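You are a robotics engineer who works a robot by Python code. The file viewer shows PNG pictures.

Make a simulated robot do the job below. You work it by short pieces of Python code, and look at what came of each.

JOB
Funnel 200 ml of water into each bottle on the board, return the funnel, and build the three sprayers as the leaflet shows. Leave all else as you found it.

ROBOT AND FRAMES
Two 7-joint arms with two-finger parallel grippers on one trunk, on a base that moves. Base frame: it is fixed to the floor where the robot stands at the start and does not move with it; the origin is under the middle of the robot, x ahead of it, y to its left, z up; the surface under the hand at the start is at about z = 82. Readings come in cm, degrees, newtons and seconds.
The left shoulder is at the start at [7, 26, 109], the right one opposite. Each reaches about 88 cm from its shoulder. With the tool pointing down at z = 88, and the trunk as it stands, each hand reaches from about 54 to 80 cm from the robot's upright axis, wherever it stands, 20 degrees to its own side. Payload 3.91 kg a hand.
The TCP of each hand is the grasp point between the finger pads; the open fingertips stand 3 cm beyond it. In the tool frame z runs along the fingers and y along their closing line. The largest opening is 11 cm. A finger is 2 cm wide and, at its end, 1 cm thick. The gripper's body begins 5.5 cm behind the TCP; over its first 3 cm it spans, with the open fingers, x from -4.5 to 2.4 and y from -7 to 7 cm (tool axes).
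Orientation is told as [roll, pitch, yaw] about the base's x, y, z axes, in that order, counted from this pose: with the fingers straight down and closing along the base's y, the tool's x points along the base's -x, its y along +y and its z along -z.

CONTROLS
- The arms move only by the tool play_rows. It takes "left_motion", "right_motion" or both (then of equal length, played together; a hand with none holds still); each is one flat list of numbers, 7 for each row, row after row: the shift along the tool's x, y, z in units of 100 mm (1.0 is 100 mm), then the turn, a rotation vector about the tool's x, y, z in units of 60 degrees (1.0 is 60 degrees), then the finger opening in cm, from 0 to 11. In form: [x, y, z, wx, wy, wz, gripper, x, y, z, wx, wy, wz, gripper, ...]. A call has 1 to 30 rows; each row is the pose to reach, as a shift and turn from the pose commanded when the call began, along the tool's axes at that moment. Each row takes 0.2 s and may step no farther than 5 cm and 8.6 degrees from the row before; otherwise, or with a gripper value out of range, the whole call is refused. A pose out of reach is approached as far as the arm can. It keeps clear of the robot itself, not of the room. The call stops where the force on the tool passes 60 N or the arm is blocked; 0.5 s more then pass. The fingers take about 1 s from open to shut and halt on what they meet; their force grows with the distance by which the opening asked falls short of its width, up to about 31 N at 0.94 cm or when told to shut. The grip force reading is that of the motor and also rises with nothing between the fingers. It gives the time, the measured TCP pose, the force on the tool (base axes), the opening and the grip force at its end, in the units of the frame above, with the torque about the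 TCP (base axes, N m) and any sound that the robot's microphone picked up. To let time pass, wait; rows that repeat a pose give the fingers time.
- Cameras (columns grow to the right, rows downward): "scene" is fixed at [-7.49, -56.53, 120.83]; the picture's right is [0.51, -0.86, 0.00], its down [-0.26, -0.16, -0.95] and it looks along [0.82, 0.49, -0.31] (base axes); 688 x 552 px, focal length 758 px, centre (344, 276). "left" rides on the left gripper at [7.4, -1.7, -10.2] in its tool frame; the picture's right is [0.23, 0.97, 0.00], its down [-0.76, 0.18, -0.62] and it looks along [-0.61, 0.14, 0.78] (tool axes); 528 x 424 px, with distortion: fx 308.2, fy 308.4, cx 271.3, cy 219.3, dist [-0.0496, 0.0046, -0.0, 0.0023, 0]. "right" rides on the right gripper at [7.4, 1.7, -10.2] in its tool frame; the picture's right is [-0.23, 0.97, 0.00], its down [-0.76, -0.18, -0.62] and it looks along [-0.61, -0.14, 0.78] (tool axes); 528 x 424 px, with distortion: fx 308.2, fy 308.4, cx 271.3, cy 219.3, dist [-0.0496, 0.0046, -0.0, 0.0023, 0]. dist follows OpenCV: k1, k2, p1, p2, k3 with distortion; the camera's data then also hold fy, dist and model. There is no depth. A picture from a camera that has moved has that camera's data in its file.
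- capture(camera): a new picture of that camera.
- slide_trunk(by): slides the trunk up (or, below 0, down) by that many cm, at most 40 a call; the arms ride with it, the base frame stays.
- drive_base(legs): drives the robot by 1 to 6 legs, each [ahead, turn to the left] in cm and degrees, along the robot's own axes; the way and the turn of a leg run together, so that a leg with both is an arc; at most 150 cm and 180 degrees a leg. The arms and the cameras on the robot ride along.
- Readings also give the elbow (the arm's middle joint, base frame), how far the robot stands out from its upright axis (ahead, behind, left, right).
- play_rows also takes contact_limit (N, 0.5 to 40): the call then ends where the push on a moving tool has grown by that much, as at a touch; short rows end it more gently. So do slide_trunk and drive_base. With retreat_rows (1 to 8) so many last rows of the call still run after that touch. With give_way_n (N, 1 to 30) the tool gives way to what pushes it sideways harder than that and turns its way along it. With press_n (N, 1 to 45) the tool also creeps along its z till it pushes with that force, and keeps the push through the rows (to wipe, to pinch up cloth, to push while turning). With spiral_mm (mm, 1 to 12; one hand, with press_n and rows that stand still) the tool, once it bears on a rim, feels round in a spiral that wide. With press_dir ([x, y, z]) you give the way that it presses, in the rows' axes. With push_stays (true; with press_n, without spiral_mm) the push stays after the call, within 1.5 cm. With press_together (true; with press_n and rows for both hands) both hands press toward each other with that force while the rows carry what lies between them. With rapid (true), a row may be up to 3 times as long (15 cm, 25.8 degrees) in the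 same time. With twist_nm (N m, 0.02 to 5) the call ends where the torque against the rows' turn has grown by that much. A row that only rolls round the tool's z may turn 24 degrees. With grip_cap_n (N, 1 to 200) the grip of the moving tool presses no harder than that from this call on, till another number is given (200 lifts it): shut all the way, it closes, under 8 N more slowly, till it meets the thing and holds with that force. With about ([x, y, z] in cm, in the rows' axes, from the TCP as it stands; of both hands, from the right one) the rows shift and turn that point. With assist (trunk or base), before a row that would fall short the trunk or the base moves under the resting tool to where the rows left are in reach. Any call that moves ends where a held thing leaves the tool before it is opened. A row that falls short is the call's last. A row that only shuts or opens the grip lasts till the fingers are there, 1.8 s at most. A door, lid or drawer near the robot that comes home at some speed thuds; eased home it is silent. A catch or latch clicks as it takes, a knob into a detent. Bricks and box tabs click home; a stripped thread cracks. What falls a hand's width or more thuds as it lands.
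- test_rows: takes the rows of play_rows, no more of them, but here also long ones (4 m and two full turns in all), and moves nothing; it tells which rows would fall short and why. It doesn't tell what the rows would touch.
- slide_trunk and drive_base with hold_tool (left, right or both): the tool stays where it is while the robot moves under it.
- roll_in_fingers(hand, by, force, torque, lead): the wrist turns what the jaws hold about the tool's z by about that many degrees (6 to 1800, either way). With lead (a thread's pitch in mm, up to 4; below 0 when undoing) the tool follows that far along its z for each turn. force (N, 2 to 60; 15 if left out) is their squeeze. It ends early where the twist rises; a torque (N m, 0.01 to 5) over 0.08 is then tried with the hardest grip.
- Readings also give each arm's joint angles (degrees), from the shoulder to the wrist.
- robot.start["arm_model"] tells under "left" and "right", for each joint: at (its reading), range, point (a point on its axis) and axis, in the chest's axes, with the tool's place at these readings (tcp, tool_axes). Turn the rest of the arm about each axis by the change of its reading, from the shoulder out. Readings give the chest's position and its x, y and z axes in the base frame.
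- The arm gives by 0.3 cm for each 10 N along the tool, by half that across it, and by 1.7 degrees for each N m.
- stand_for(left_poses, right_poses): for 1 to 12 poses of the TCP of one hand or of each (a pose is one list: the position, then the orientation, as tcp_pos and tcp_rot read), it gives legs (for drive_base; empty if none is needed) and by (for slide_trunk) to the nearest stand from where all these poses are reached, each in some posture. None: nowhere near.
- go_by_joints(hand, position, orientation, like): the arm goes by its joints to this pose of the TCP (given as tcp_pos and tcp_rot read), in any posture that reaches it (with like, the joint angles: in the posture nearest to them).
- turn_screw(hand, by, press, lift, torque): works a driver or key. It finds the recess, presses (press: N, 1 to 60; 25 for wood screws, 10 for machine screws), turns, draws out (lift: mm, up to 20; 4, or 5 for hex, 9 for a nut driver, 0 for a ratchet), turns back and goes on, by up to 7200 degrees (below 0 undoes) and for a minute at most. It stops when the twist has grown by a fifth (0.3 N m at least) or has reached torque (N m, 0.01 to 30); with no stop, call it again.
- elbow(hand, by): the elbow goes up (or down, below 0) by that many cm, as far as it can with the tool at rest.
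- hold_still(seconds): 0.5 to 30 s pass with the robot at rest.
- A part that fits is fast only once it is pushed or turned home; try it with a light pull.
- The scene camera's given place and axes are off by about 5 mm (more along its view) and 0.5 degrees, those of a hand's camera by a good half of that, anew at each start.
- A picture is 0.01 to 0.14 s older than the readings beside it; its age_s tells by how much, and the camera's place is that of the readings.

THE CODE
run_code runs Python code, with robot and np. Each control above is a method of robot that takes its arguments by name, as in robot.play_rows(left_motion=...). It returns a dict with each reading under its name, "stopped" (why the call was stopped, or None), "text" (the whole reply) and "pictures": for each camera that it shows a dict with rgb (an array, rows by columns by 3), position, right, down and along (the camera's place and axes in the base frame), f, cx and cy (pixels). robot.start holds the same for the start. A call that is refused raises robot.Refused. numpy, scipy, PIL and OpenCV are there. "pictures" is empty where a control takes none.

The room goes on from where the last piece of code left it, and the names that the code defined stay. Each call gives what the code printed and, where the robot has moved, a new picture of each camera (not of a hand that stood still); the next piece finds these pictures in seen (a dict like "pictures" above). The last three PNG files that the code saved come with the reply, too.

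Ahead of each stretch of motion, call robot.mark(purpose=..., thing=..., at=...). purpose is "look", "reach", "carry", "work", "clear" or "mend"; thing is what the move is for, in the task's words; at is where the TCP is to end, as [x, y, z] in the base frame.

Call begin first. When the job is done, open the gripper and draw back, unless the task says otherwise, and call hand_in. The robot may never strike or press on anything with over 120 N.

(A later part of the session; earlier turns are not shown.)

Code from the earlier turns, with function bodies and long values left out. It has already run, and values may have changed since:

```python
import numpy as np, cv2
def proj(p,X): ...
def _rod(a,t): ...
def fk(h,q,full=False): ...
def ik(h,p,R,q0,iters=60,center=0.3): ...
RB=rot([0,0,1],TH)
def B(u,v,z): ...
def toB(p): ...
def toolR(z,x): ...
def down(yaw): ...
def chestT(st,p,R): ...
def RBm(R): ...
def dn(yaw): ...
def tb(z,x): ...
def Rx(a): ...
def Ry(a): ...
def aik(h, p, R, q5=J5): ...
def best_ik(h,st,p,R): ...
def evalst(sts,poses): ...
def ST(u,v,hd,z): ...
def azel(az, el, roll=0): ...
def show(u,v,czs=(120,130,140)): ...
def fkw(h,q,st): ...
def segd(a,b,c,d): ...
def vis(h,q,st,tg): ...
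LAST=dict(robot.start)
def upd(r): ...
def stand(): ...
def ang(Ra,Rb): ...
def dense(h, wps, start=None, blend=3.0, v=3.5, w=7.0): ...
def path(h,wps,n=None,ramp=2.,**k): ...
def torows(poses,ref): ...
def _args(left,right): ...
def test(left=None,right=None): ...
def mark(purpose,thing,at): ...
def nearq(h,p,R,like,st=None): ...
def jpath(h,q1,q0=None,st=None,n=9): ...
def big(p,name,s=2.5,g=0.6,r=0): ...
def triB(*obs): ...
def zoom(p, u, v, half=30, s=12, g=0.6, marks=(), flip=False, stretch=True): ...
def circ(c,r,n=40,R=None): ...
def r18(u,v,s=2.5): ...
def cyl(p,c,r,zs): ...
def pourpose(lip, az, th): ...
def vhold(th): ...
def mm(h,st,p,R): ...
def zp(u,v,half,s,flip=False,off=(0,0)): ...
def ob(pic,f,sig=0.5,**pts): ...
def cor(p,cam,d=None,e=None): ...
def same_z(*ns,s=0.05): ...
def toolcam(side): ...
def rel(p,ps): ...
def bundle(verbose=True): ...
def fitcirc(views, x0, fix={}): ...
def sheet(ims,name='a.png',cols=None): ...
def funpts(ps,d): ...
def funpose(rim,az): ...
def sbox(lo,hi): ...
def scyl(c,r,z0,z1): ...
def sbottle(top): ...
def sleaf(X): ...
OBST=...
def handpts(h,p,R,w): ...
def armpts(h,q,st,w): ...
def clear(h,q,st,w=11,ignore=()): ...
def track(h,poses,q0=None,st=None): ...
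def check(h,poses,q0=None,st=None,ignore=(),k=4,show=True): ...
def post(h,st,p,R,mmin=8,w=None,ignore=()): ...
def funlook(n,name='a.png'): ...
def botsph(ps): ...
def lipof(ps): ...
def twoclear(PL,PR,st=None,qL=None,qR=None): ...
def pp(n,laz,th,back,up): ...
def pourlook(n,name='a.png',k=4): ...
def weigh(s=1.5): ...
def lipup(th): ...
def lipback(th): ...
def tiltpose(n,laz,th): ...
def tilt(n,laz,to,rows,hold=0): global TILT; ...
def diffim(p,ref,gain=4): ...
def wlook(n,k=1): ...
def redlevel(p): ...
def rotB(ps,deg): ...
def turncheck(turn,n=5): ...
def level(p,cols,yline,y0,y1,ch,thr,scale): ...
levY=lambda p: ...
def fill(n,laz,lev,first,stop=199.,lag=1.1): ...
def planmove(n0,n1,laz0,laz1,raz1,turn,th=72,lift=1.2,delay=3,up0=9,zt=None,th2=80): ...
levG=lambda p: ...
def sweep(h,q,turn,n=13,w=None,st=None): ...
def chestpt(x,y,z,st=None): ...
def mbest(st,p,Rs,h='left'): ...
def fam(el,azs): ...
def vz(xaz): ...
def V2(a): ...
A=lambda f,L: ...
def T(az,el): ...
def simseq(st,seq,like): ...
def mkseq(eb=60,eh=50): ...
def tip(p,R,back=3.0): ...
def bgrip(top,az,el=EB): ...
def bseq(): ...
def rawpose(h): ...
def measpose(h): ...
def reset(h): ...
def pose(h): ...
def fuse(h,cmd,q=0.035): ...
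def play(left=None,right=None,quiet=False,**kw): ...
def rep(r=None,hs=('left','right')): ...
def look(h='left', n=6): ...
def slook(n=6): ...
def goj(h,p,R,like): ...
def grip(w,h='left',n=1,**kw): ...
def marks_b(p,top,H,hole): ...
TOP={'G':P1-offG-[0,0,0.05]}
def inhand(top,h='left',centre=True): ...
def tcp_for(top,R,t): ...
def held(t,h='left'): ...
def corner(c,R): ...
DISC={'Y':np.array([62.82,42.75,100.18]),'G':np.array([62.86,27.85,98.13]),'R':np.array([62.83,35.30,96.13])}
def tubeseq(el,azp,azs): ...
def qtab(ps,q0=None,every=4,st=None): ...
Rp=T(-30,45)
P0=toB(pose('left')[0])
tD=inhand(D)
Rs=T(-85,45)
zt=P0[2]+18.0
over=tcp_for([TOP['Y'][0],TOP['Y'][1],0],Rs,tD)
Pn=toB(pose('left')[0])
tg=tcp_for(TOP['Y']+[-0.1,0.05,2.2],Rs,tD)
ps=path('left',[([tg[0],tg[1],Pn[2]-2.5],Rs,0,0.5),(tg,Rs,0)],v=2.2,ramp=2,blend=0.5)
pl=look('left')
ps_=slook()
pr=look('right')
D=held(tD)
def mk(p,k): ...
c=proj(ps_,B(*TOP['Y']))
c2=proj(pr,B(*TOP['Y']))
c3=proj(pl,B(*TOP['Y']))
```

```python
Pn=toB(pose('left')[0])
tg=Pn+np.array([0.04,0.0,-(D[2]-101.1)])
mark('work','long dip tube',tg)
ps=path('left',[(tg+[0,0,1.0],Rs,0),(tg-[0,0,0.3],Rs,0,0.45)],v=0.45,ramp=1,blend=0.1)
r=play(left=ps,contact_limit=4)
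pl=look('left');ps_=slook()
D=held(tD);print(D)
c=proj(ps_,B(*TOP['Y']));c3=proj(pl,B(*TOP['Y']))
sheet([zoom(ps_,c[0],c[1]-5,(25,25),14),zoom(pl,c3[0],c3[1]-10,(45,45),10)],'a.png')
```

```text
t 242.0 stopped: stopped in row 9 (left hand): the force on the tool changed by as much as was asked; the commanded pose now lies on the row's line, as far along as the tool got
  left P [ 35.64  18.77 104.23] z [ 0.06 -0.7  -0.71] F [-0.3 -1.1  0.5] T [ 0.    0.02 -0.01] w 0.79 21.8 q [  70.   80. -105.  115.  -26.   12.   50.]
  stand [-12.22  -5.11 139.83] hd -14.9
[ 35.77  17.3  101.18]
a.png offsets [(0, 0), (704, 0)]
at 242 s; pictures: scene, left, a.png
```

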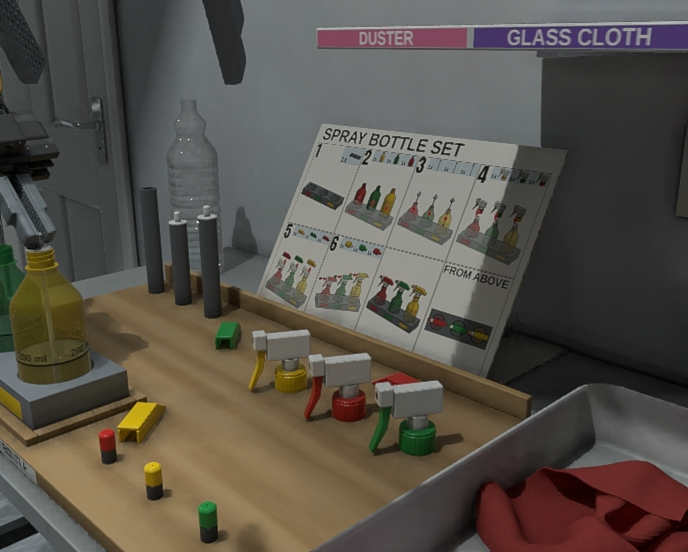

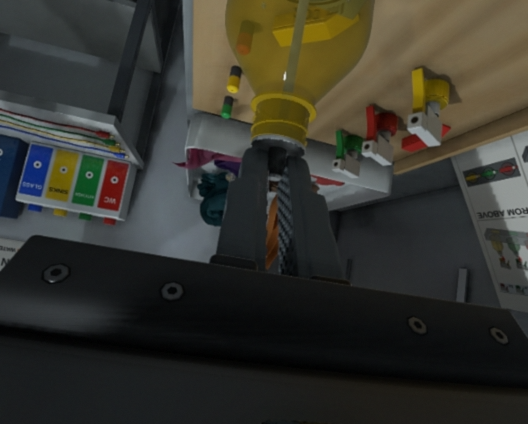

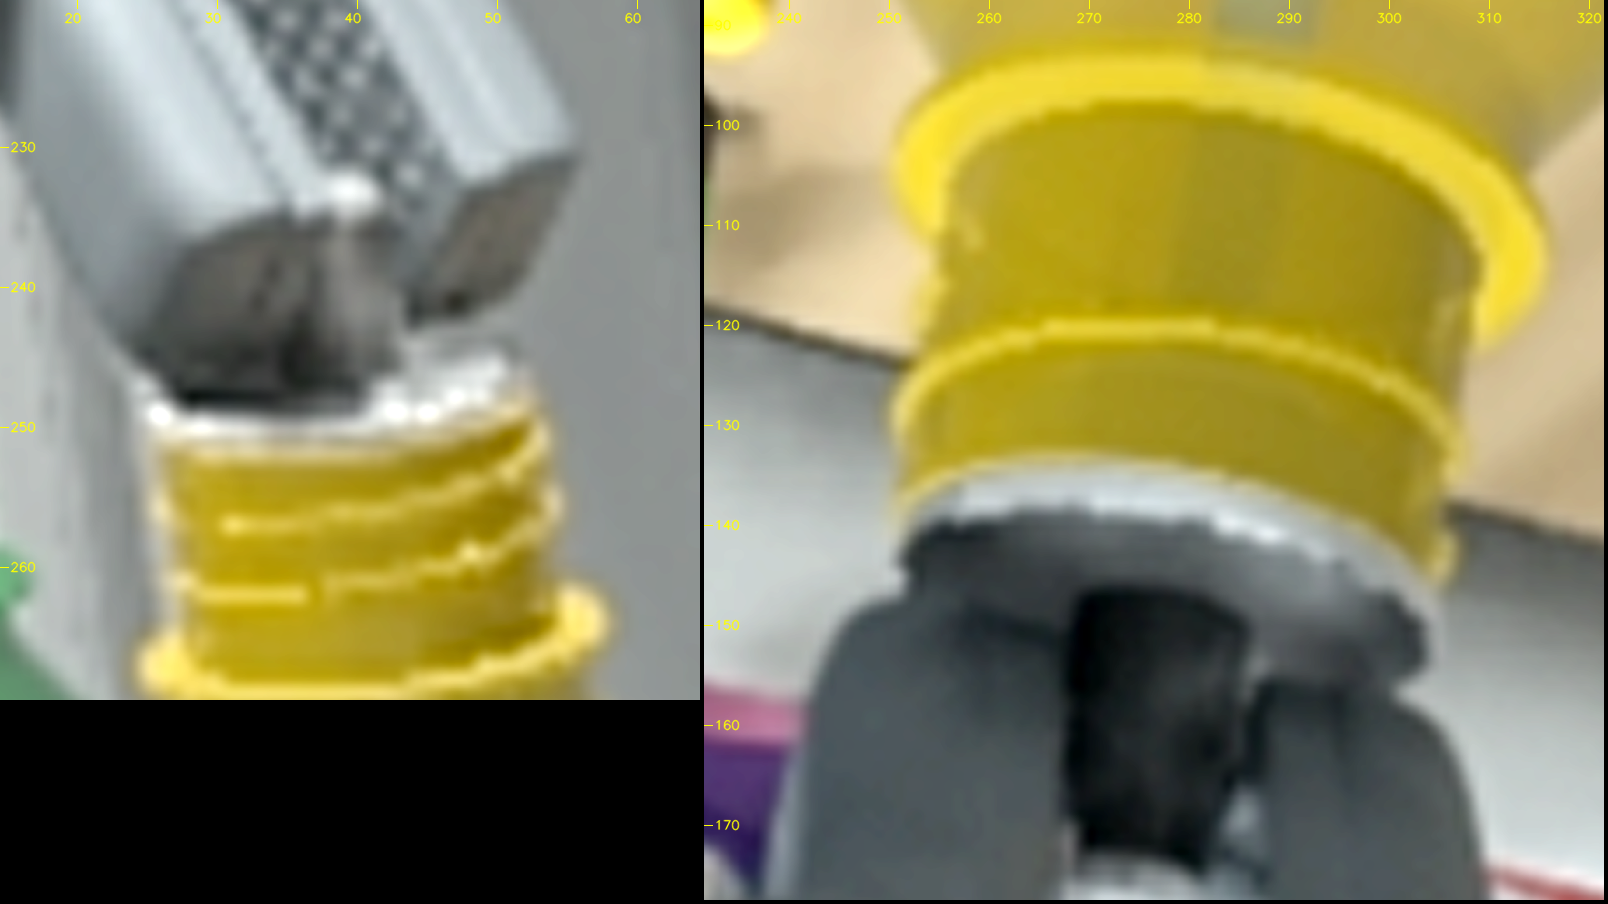

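```python
Pn=toB(pose('left')[0]);Rn=pose('left')[1];Pseat=Pn.copy()
mark('work','long dip tube',Pn)
ps=[(B(*(Pn+[0,-0.03,-d])),Rn,0.) for d in (0.15,0.3,0.4,0.45,0.45)]
r=play(left=ps,contact_limit=14)
print(r['text'][-600:])
ps=[(B(*(Pn+[0,-0.03,d])),Rn,0.) for d in (0.0,0.2,0.3,0.3,0.3,0.3)]
r=play(left=ps)
print(r['text'][-600:])
pl=look('left');ps_=slook()
sheet([zoom(ps_,c[0],c[1]-5,(25,25),14),zoom(pl,c3[0],c3[1]-10,(45,45),10)],'a.png')
```

```text
meas-cmd [-0.   -0.    0.45]
t 243.3 stopped: None
  left P [ 35.64  18.74 103.78] z [ 0.06 -0.7  -0.71] F [0.7 1.1 6.4] T [-0.11  0.02  0.06] w 0.79 21.7 q [  70.   80. -104.  115.  -26.   13.   50.]
  stand [-12.41  -5.08 139.89] hd -14.9
3.48, 121.6]
right_tcp_rot: [0.3, -40.2, 24.8]
right_contact_force: [-0.3, -0.5, 1.1]
right_ft_torque: [0.03, 0.01, 0.02]
right_width: 11.02
right_gripper_force: 0.0
right_joint angles: [101.1, 19.3, -95.9, 136.6, -60.7, -29.4, 148.1]
right_elbow: [6.66, -54.45, 146.61]
left joints allow a turn about the tool's z of: [220.0, -120.0]
trunk travel left (down, up): [-90.9, 3.1]
robot x, y, heading: [-13.19, -2.06, -29.9]
stands out: [50.4, 28.4, 69.8, 42.7]
chest position: [-13.3, -1.74, 139.89]
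chest axes: [[0.8684, -0.4959, 0.0003], [0.4959, 0.8684, 0.0], [-0.0003, 0.0001, 1.0]]
stops so far: 1
  meas-cmd [-0.1  -0.    0.17]
t 244.6 stopped: None
  left P [ 35.58  18.74 104.63] z [ 0.06 -0.7  -0.71] F [ 0.3  0.4 -0.2] T [ 0.01  0.01 -0.01] w 0.79 22.0 q [  71.   80. -104.  116.  -26.   12.   50.]
  stand [-12.16  -5.07 139.88] hd -14.9
 24.8]
right_contact_force: [0.2, 0.6, 0.4]
right_mean force: [0.0, 0.03, 0.01]
right_ft_torque: [-0.02, -0.01, 0.03]
right_width: 11.02
right_gripper_force: 0.1
right_joint angles: [101.2, 19.3, -95.9, 136.6, -60.7, -29.4, 148.1]
right_elbow: [6.51, -54.31, 146.94]
left joints allow a turn about the tool's z of: [220.0, -120.0]
trunk travel left (down, up): [-90.9, 3.1]
robot x, y, heading: [-13.19, -2.06, -29.9]
stands out: [50.4, 28.4, 69.9, 42.7]
chest position: [-13.05, -1.8, 139.88]
chest axes: [[0.8684, -0.4959, -0.0001], [0.4959, 0.8684, -0.0002], [0.0002, 0.0001, 1.0]]
stops so far: 1
a.png offsets [(0, 0), (704, 0)]
at 245 s; pictures: scene, left, a.png
```

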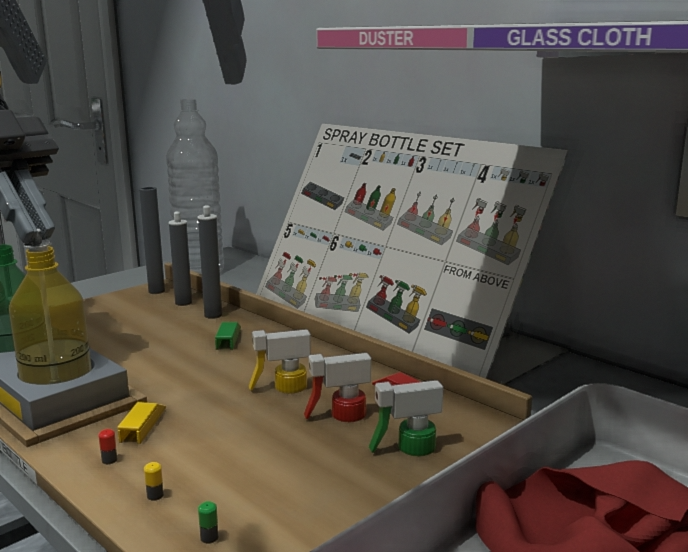

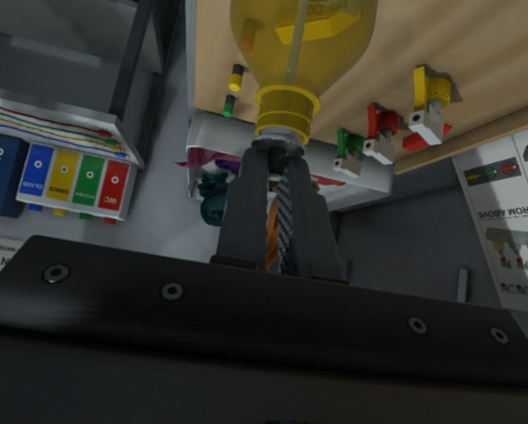

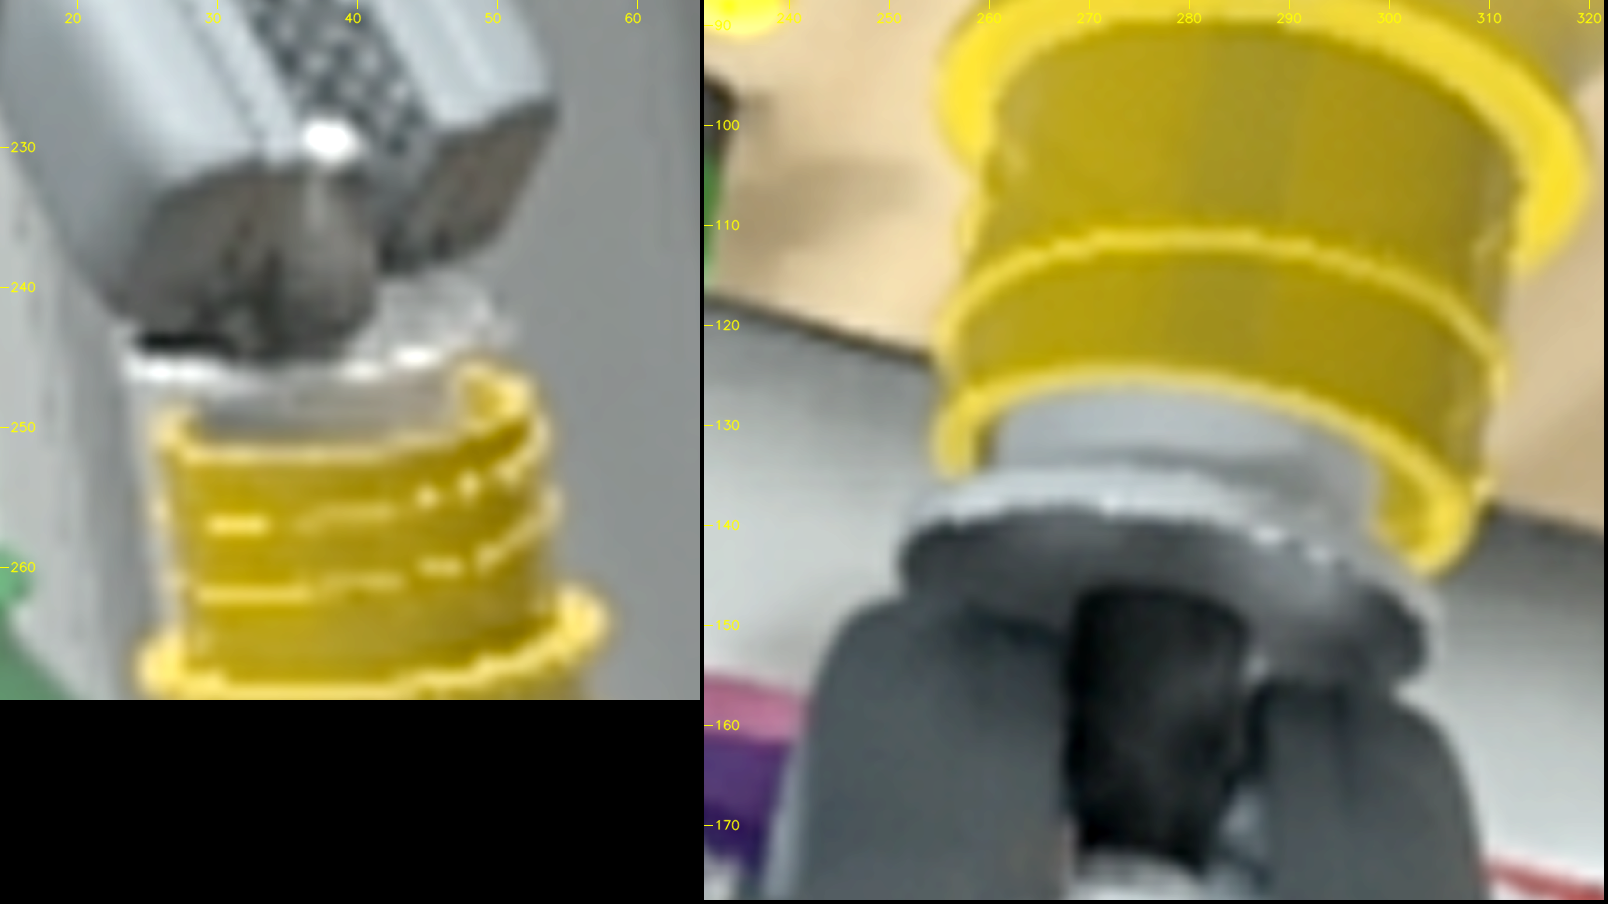

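```python
Pn=toB(pose('left')[0]);Rn=pose('left')[1]
mark('work','long dip tube',Pseat)
b=np.array([Pn[0]+0.13,Pn[1]-0.03,Pseat[2]])
ps=[(B(*(b+[0,0,-d])),Rn,0.) for d in (-0.2,0.1,0.4,0.65,0.85,1.05,1.2,1.2)]
r=play(left=ps,contact_limit=18)
print(r.get('left_mean force'),r.get('sound'),[l for l in r['text'].split('\n') if 'sound' in l or 'heard' in l])
pl1=look('left')
r=play(left=[(B(*(b+[0,0,d])),Rn,0.) for d in (-0.3,0.0,0.25,0.25,0.25)])
print(r.get('left_mean force'))
pl=look('left');ps_=slook()
sheet([zoom(pl1,c3[0],c3[1]-10,(45,45),7),zoom(ps_,c[0],c[1]-5,(25,25),12),zoom(pl,c3[0],c3[1]-10,(45,45),7)],'a.png')
```

```text
t 246.4 stopped: stopped in row 6 (left hand): the force on the tool changed by as much as was asked; the commanded pose now lies on the row's line, as far along as the tool got
  left P [ 35.67  18.78 104.24] z [ 0.06 -0.71 -0.7 ] F [-0.3  0.3  1.9] T [ 0.02 -0.    0.  ] w 0.79 22.0 q [  70.   80. -104.  115.  -26.   13.   50.]
  stand [-12.21  -5.09 139.86] hd -14.9
None None []
  meas-cmd [ 0.   -0.04 -0.19]
t 247.4 stopped: None
  left P [ 35.71  18.68 104.37] z [ 0.06 -0.7  -0.71] F [-0.5 -0.   0.4] T [-0.03  0.    0.03] w 0.79 21.8 q [  70.   80. -104.  116.  -26.   11.   50.]
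  stand [-12.17  -5.1  139.87] hd -14.9
[-0.45, -0.3, 1.29]
a.png offsets [(0, 0), (634, 0), (1238, 0)]
at 247 s; pictures: scene, left, a.png
```

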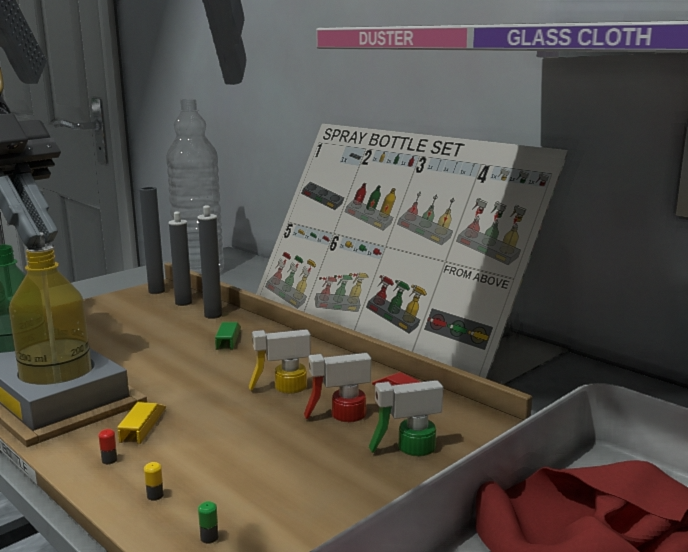

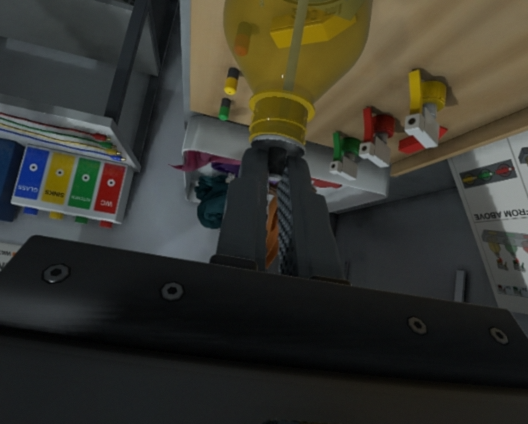

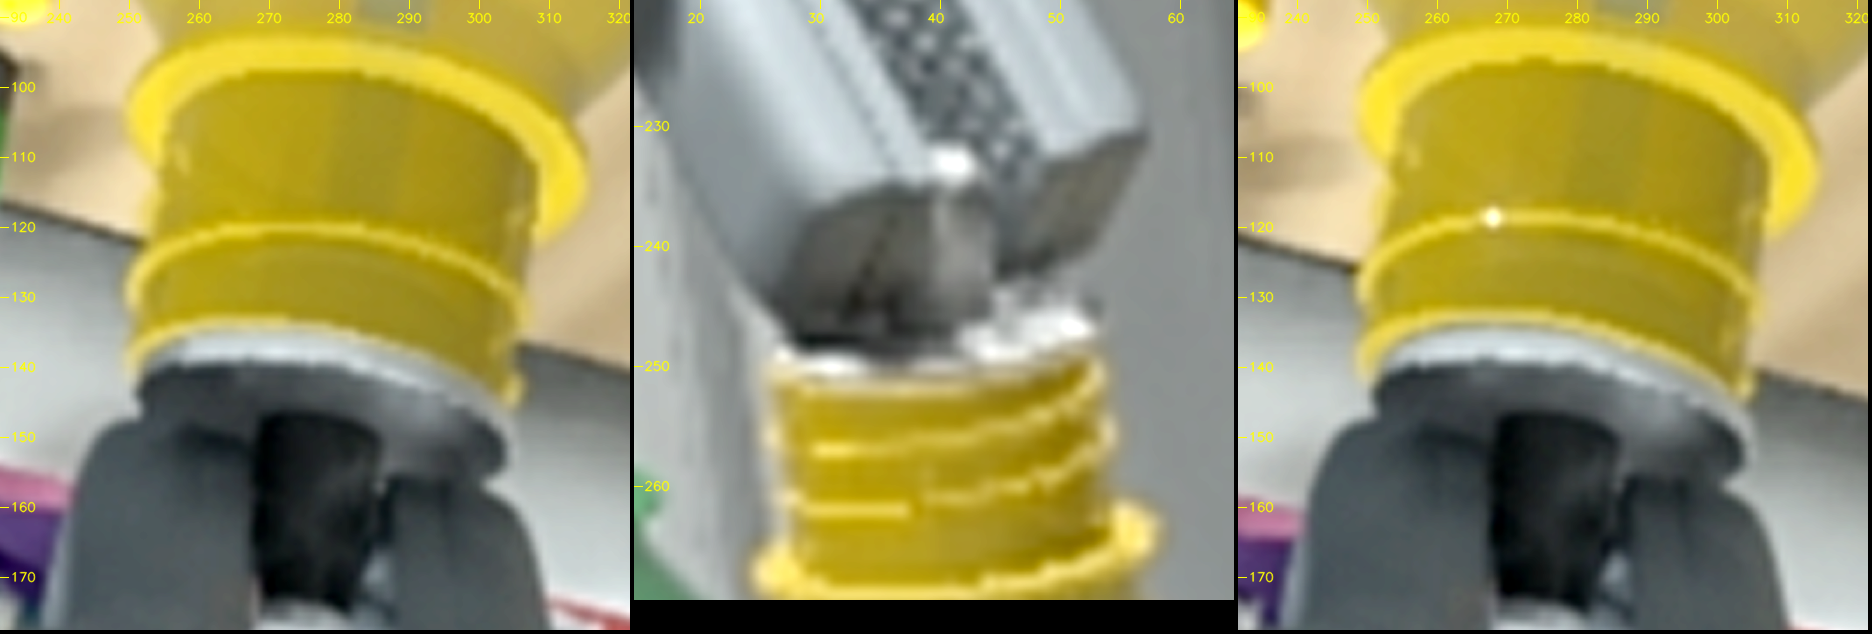

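```python
Pn=toB(pose('left')[0]);Rn=pose('left')[1]
r=play(left=[(B(*(Pn+[0,0,d])),Rn,0.) for d in (0.2,0.35,0.35,0.35)])
print(r.get('left_mean force'))
pl=look('left');ps_=slook()
sheet([zoom(ps_,c[0],c[1]-5,(25,25),12),zoom(pl,c3[0],c3[1]-10,(45,45),7)],'a.png')
```

```text
meas-cmd [-0.01 -0.14 -0.03]
t 248.3 stopped: None
  left P [ 35.71  18.62 104.71] z [ 0.07 -0.7  -0.71] F [-1.  -0.4  0.5] T [ 0.02  0.04 -0.01] w 0.79 22.1 q [  70.   80. -103.  116.  -27.   11.   51.]
  stand [-12.16  -5.09 139.88] hd -14.9
[-0.14, -0.07, 0.3]
a.png offsets [(0, 0), (604, 0)]
at 248 s; pictures: scene, left, a.png
```

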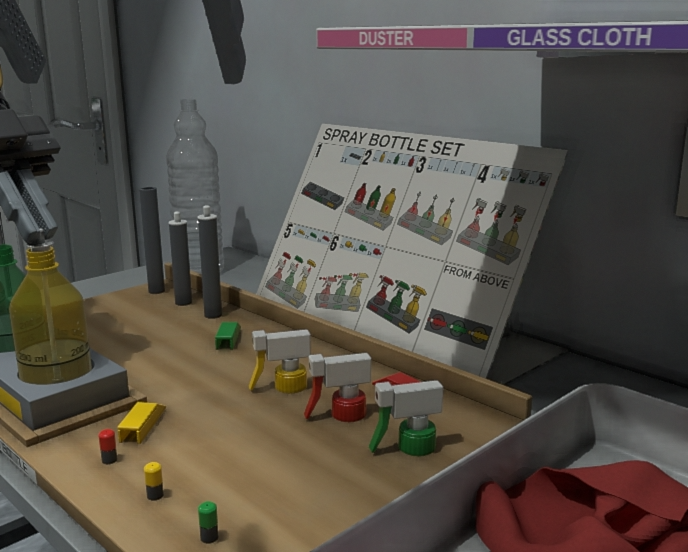

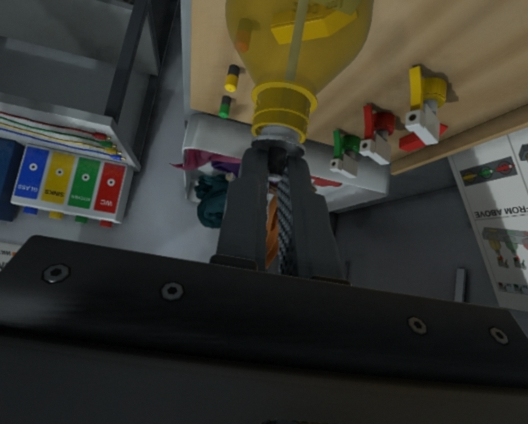

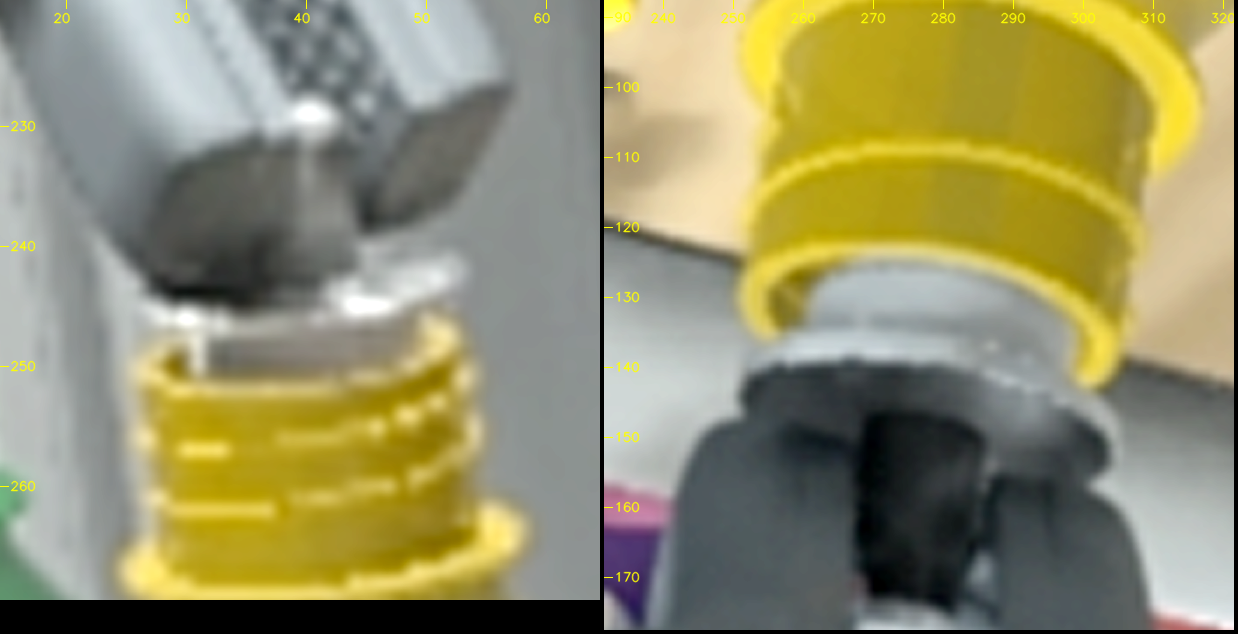

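```python
Pn=toB(pose('left')[0]);Rn=pose('left')[1]
b=Pn+[-0.06,0.1,-0.48]
mark('carry','long dip tube',b)
r=play(left=[(B(*(Pn+[-0.06,0.1,-0.2])),Rn,0.),(B(*b),Rn,0.),(B(*b),Rn,3.6)],quiet=True)
plY=look('left');print(LAST['left_width'],LAST['left_contact_force'])
OBST['tube1']=scyl(DISC['Y'],1.3,83,100.1)
OBST['nubY']=scyl(TOP['Y'],0.5,100,TOP['Y'][2]+1.6)
Rp=T(-40,45);g=corner(DISC['G']+[0,0,0.5],Rp)
Pn=toB(pose('left')[0])
wp=[(Pn+[0,1.2,2.5],Rn,3.6),(g-5*(RB.T@Rp[:,2]),Rp,3.6),(g,Rp,3.6,0.5)]
ps=path('left',wp,v=3.2,ramp=2)
check('left',ps,k=6)
mark('reach','medium dip tube',g)
r=play(left=ps)
pl=look('left');ps_=slook()
c=proj(pl,B(*DISC['G']));c2=proj(ps_,B(*DISC['G']))
mk=lambda p:[proj(p,circ(DISC['G'],1.25)),proj(p,circ(DISC['G']+[0,0,1.37],0.45))]
sheet([zoom(plY,280,140,(45,55),6),zoom(pl,c[0],c[1],(60,45),6,marks=mk(pl)),zoom(ps_,c2[0],c2[1]-10,(25,25),11,marks=mk(ps_))],'a.png')
```

```text
3.56 [-0.3, 0.7, -0.6]
 check left 14 rows margin 28 jump 5 end q [ 65.  64. -94.  72. -18.  10.  76.] elbow [ 27.  45. 132.] | finger/tube3 0.3@13, finger/botY 1.3@0, finger/nubY 1.4@0, finger/tube2 3.7@13, body/tube1 5.2@13, body/tube2 6.2@13
  meas-cmd [ 0.   -0.04 -0.01]
t 252.8 stopped: None
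  left P [ 61.78  28.74 101.45] z [ 0.54 -0.46 -0.71] F [0.1 0.1 0.1] T [-0.01  0.04  0.02] w 3.56 0.0 q [ 68.  64. -97.  72. -17.  11.  77.]
  stand [-12.24  -5.11 139.7 ] hd -14.9
a.png offsets [(0, 0), (544, 0), (1268, 0)]
at 253 s; pictures: scene, left, a.png
```

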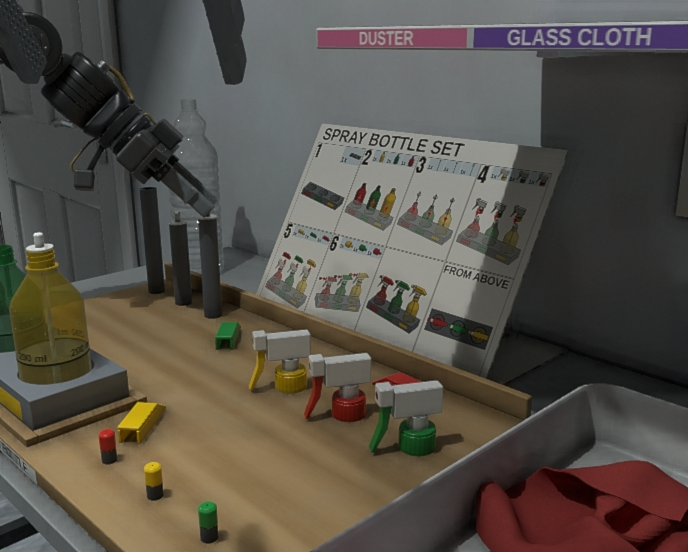

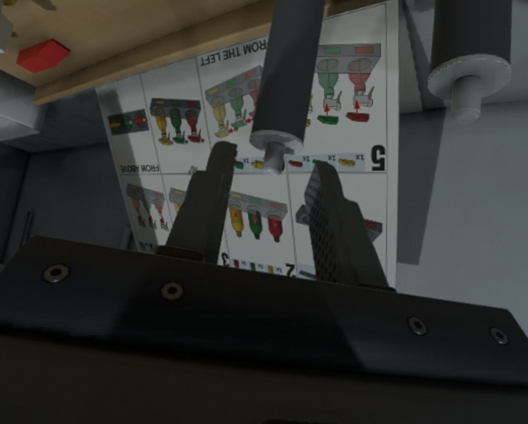

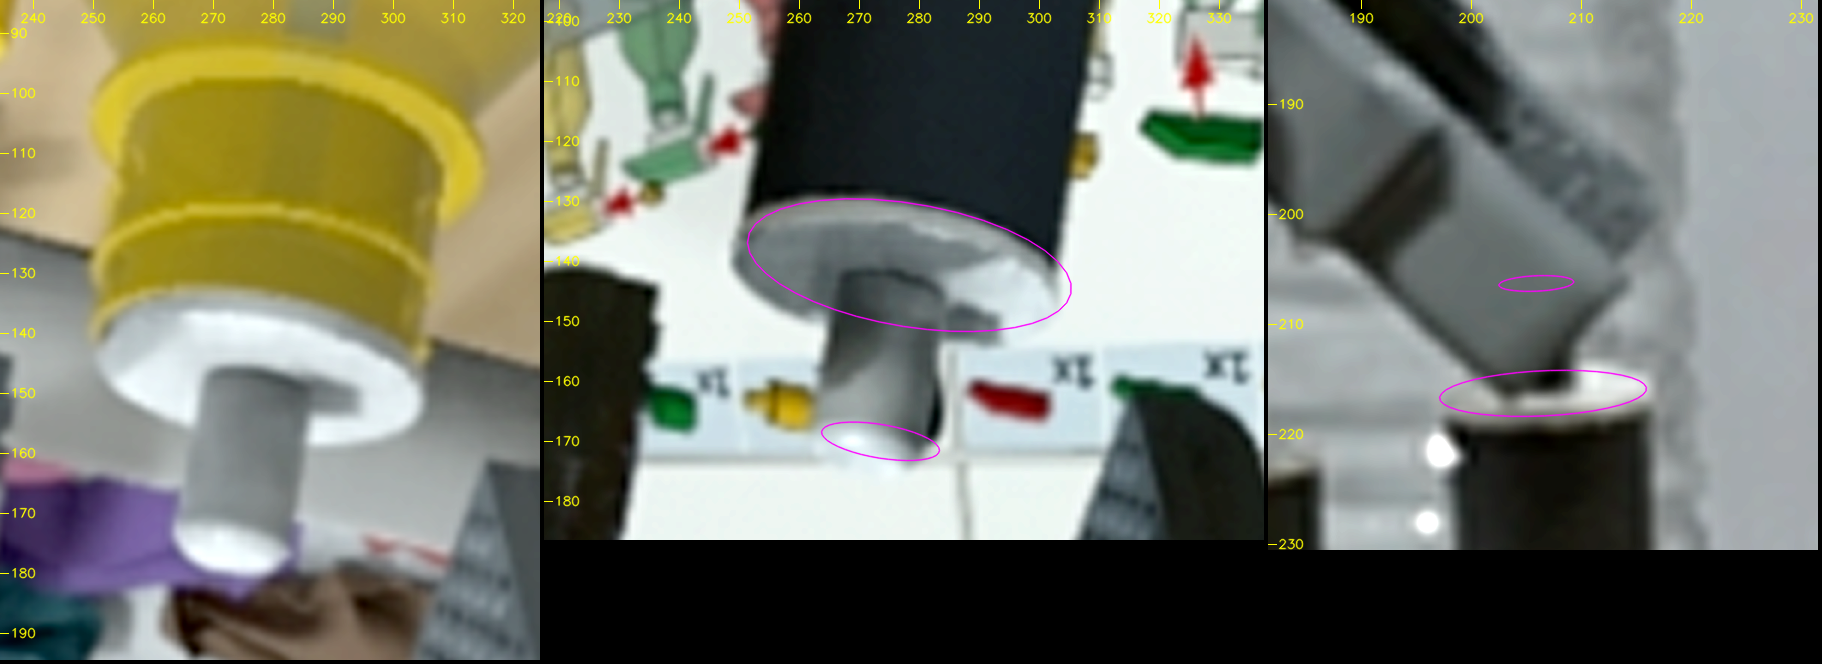

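```python
def discpos(pl,k0,guess):
    pass
P0=toB(pose('left')[0]);Rn=pose('left')[1];b=P0+[-0.03,-0.04,-0.2]
mark('reach','medium dip tube',b)
r=play(left=[(B(*b),Rn,3.0),(B(*b),Rn,0.)],quiet=True)
w=LAST['left_width'];print(w,LAST['left_contact_force'])
P0=toB(pose('left')[0]);pg=look('left')
tD=inhand(DISC['G']+[0,0,0.05]);print(tD)
Rs=T(-80,45)
if 0.5<w<1.2:
    zt=P0[2]+15.8
    over=tcp_for([TOP['G'][0]-0.05,TOP['G'][1],0],Rs,tD);over[2]=zt
    ps=path('left',[([P0[0],P0[1],P0[2]+2],Rn,0,0.5),([P0[0],P0[1],zt+1.2],Rp,0,0.8),(over,Rs,0)],v=3.4,w=7,ramp=2.5,blend=2.0)
    t=test(left=ps)
    if 'every row' in t['text']:
        mark('carry','medium dip tube',over)
        r=play(left=ps)
pl=look('left');ps_=slook();pr=look('right')
D=held(tD);print(D)
def mk(p,k,L): return [proj(p,circ(TOP[k],1.28)),proj(p,np.array([B(*D),B(*(D-[0,0,L]))]))]
c=proj(ps_,B(*TOP['G']));c2=proj(pr,B(*TOP['G']))
sheet([zoom(ps_,22,c[1]-25,(25,45),11,marks=mk(ps_,'G',13.6)),zoom(pr,c2[0],c2[1]+15,(30,40),11,marks=mk(pr,'G',13.6)),zoom(pl,285,80,(40,80),6,marks=mk(pl,'G',13.6)[1:]+[proj(pl,circ(D,1.25))])],'a.png')
```

```text
0.77 [-0.5, -1.4, 1.0]
[1.17 0.   3.13]
test(17 rows): every row is in reach
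  meas-cmd [ 0.09 -0.06 -0.12]
t 258.1 stopped: None
  left P [ 35.51  30.04 116.97] z [ 0.12 -0.7  -0.71] F [-0.2  0.9 -0.5] T [-0.03  0.   -0.03] w 0.77 21.7 q [ 86.  98. -93. 116. -50.  29.  50.]
  stand [-12.27  -5.05 139.77] hd -14.9
[ 35.75  28.67 113.93]
a.png offsets [(0, 0), (554, 0), (1218, 0)]
at 258 s; pictures: scene, left, a.png
```

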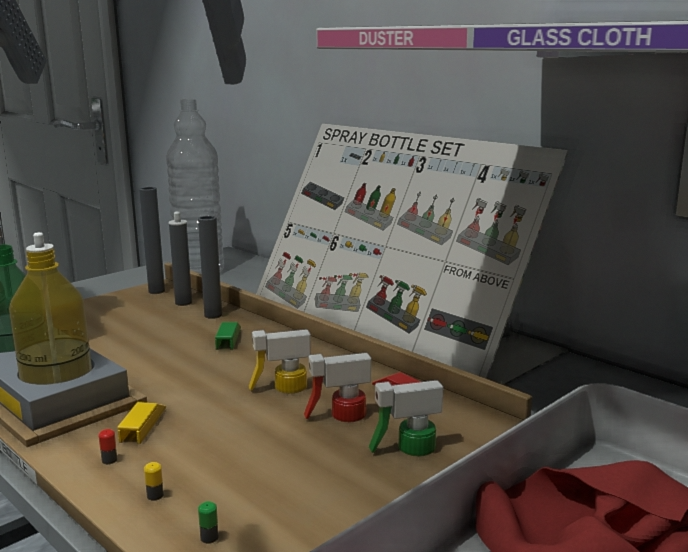

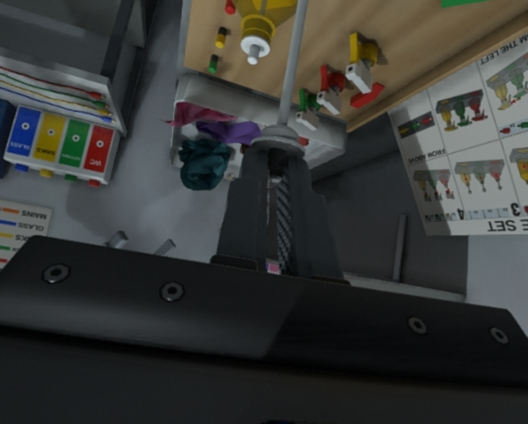

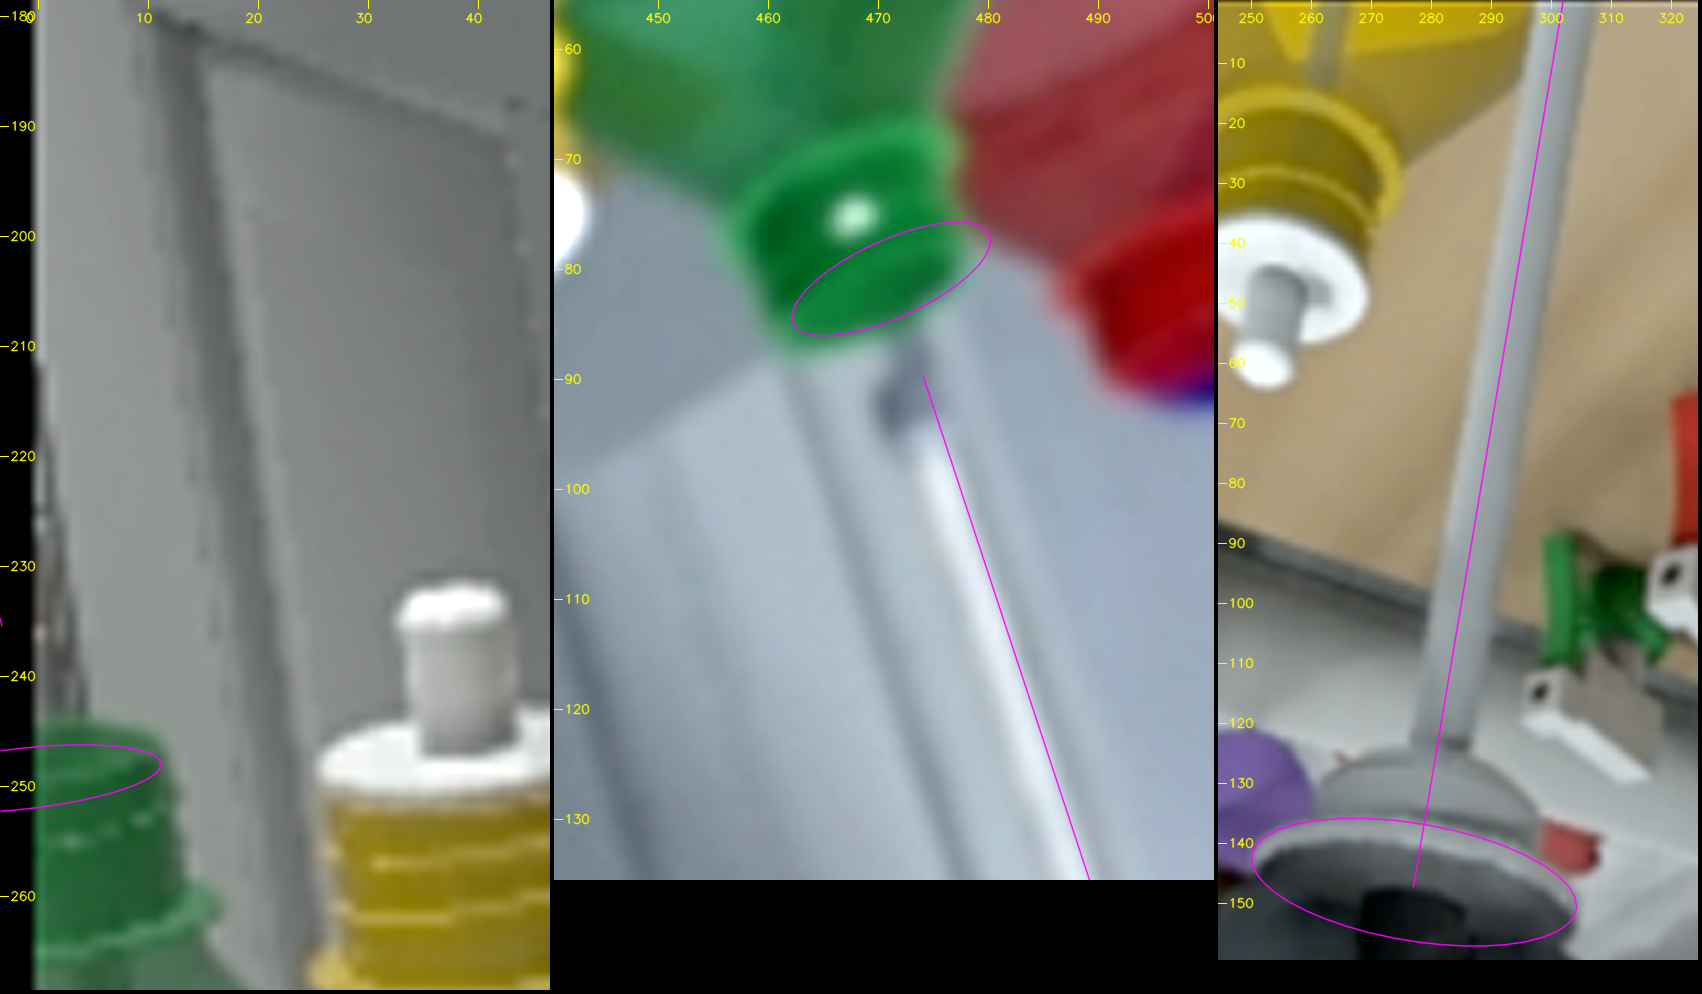

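```python
TOP['G'][2]=98.88;TOP['Y']=np.array([35.74,17.2,100.97]);TOP['R'][2]=96.98
Pn=toB(pose('left')[0])
tg=tcp_for(TOP['G']+[0,0.0,2.0],Rs,tD)
mark('carry','medium dip tube',tg-[0,0,1.8])
ps=path('left',[([tg[0],tg[1],Pn[2]-2.5],Rs,0,0.5),(tg,Rs,0)],v=2.2,ramp=2,blend=0.5)
r=play(left=ps)
pl=look('left');ps_=slook();pr=look('right')
D=held(tD);print(D)
def mk(p,k): return [proj(p,circ(TOP[k],1.28)),proj(p,circ(TOP[k]-[0,0,1.7],1.59)),proj(p,circ(D,1.25))]
c=proj(ps_,B(*TOP['G']));c2=proj(pr,B(*TOP['G']));c3=proj(pl,B(*TOP['G']))
sheet([zoom(ps_,15,c[1]-10,(18,35),11,marks=mk(ps_,'G')),zoom(pr,c2[0],c2[1]+5,(25,35),11,marks=mk(pr,'G')),zoom(pl,c3[0],c3[1],(45,65),9,marks=mk(pl,'G'))],'a.png')
```

```text
meas-cmd [ 0.13 -0.01  0.13]
t 260.5 stopped: None
  left P [ 35.58  30.06 103.97] z [ 0.12 -0.7  -0.71] F [ 0.2 -0.   0. ] T [0.02 0.01 0.03] w 0.77 22.1 q [  71.   90. -108.  106.  -26.   26.   42.]
  stand [-12.29  -5.04 139.77] hd -14.9
[ 35.82  28.69 100.93]
a.png offsets [(0, 0), (400, 0), (954, 0)]
at 261 s; pictures: scene, left, a.png
```

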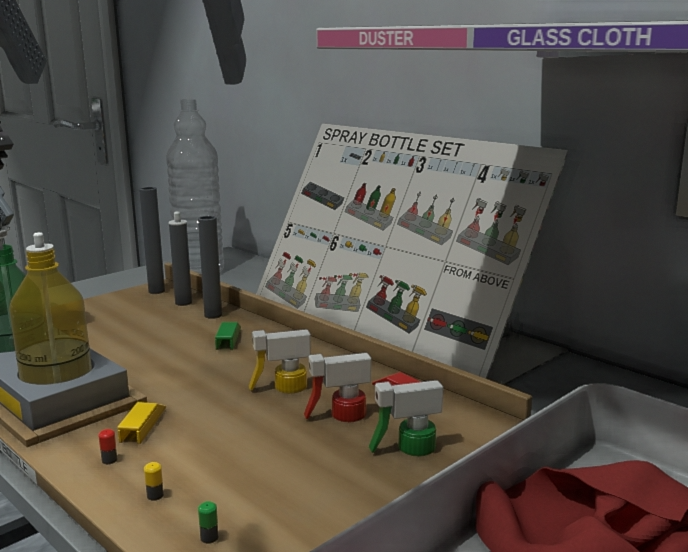

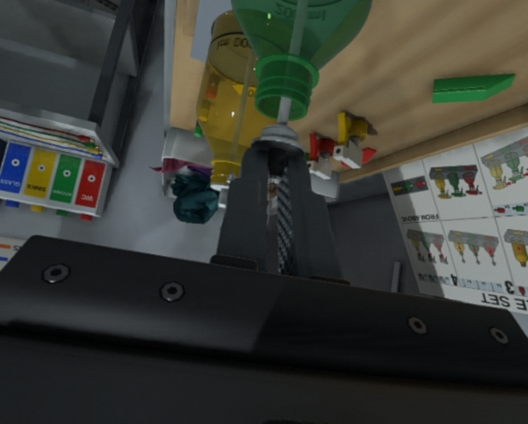

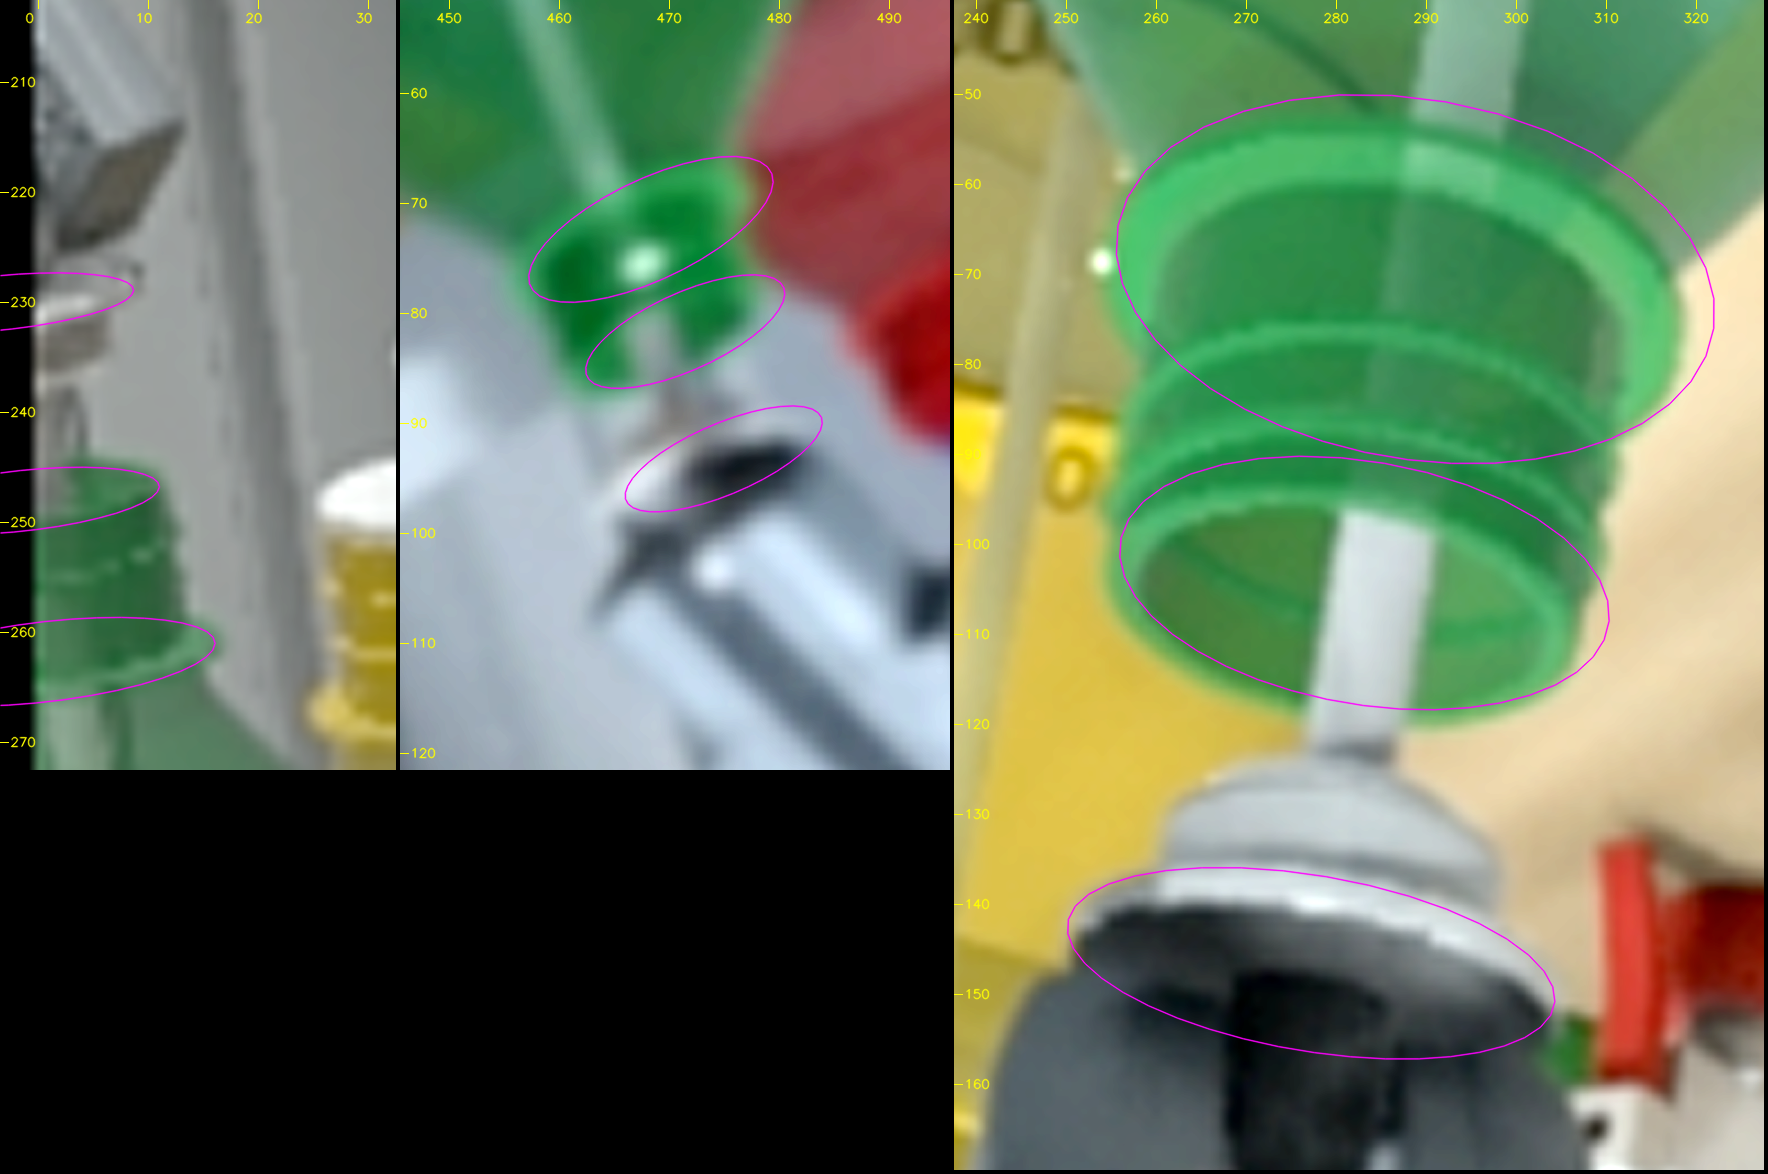

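```python
Pn=toB(pose('left')[0])
tg=Pn+np.array([-0.15,-0.03,-(D[2]-99.08)])
mark('carry','medium dip tube',tg)
ps=path('left',[(tg+[0,0,1.1],Rs,0),(tg-[0,0,0.35],Rs,0,0.5)],v=0.45,ramp=1,blend=0.1)
r=play(left=ps,contact_limit=3)
pl=look('left');ps_=slook()
D=held(tD);print(D)
c3=proj(pl,B(*TOP['G']))
sheet([zoom(ps_,15,245,(18,25),14),zoom(pl,c3[0],c3[1]-10,(45,45),10)],'a.png')
```

```text
t 263.1 stopped: stopped in row 10 (left hand): the force on the tool changed by as much as was asked; the commanded pose now lies on the row's line, as far along as the tool got
  left P [ 35.41  30.12 102.11] z [ 0.12 -0.7  -0.71] F [ 0.9 -0.9  0.7] T [-0.03 -0.05  0.  ] w 0.77 21.6 q [  68.   88. -109.  104.  -22.   26.   42.]
  stand [-12.28  -5.03 139.77] hd -14.9
[35.65 28.75 99.07]
a.png offsets [(0, 0), (508, 0)]
at 263 s; pictures: scene, left, a.png
```

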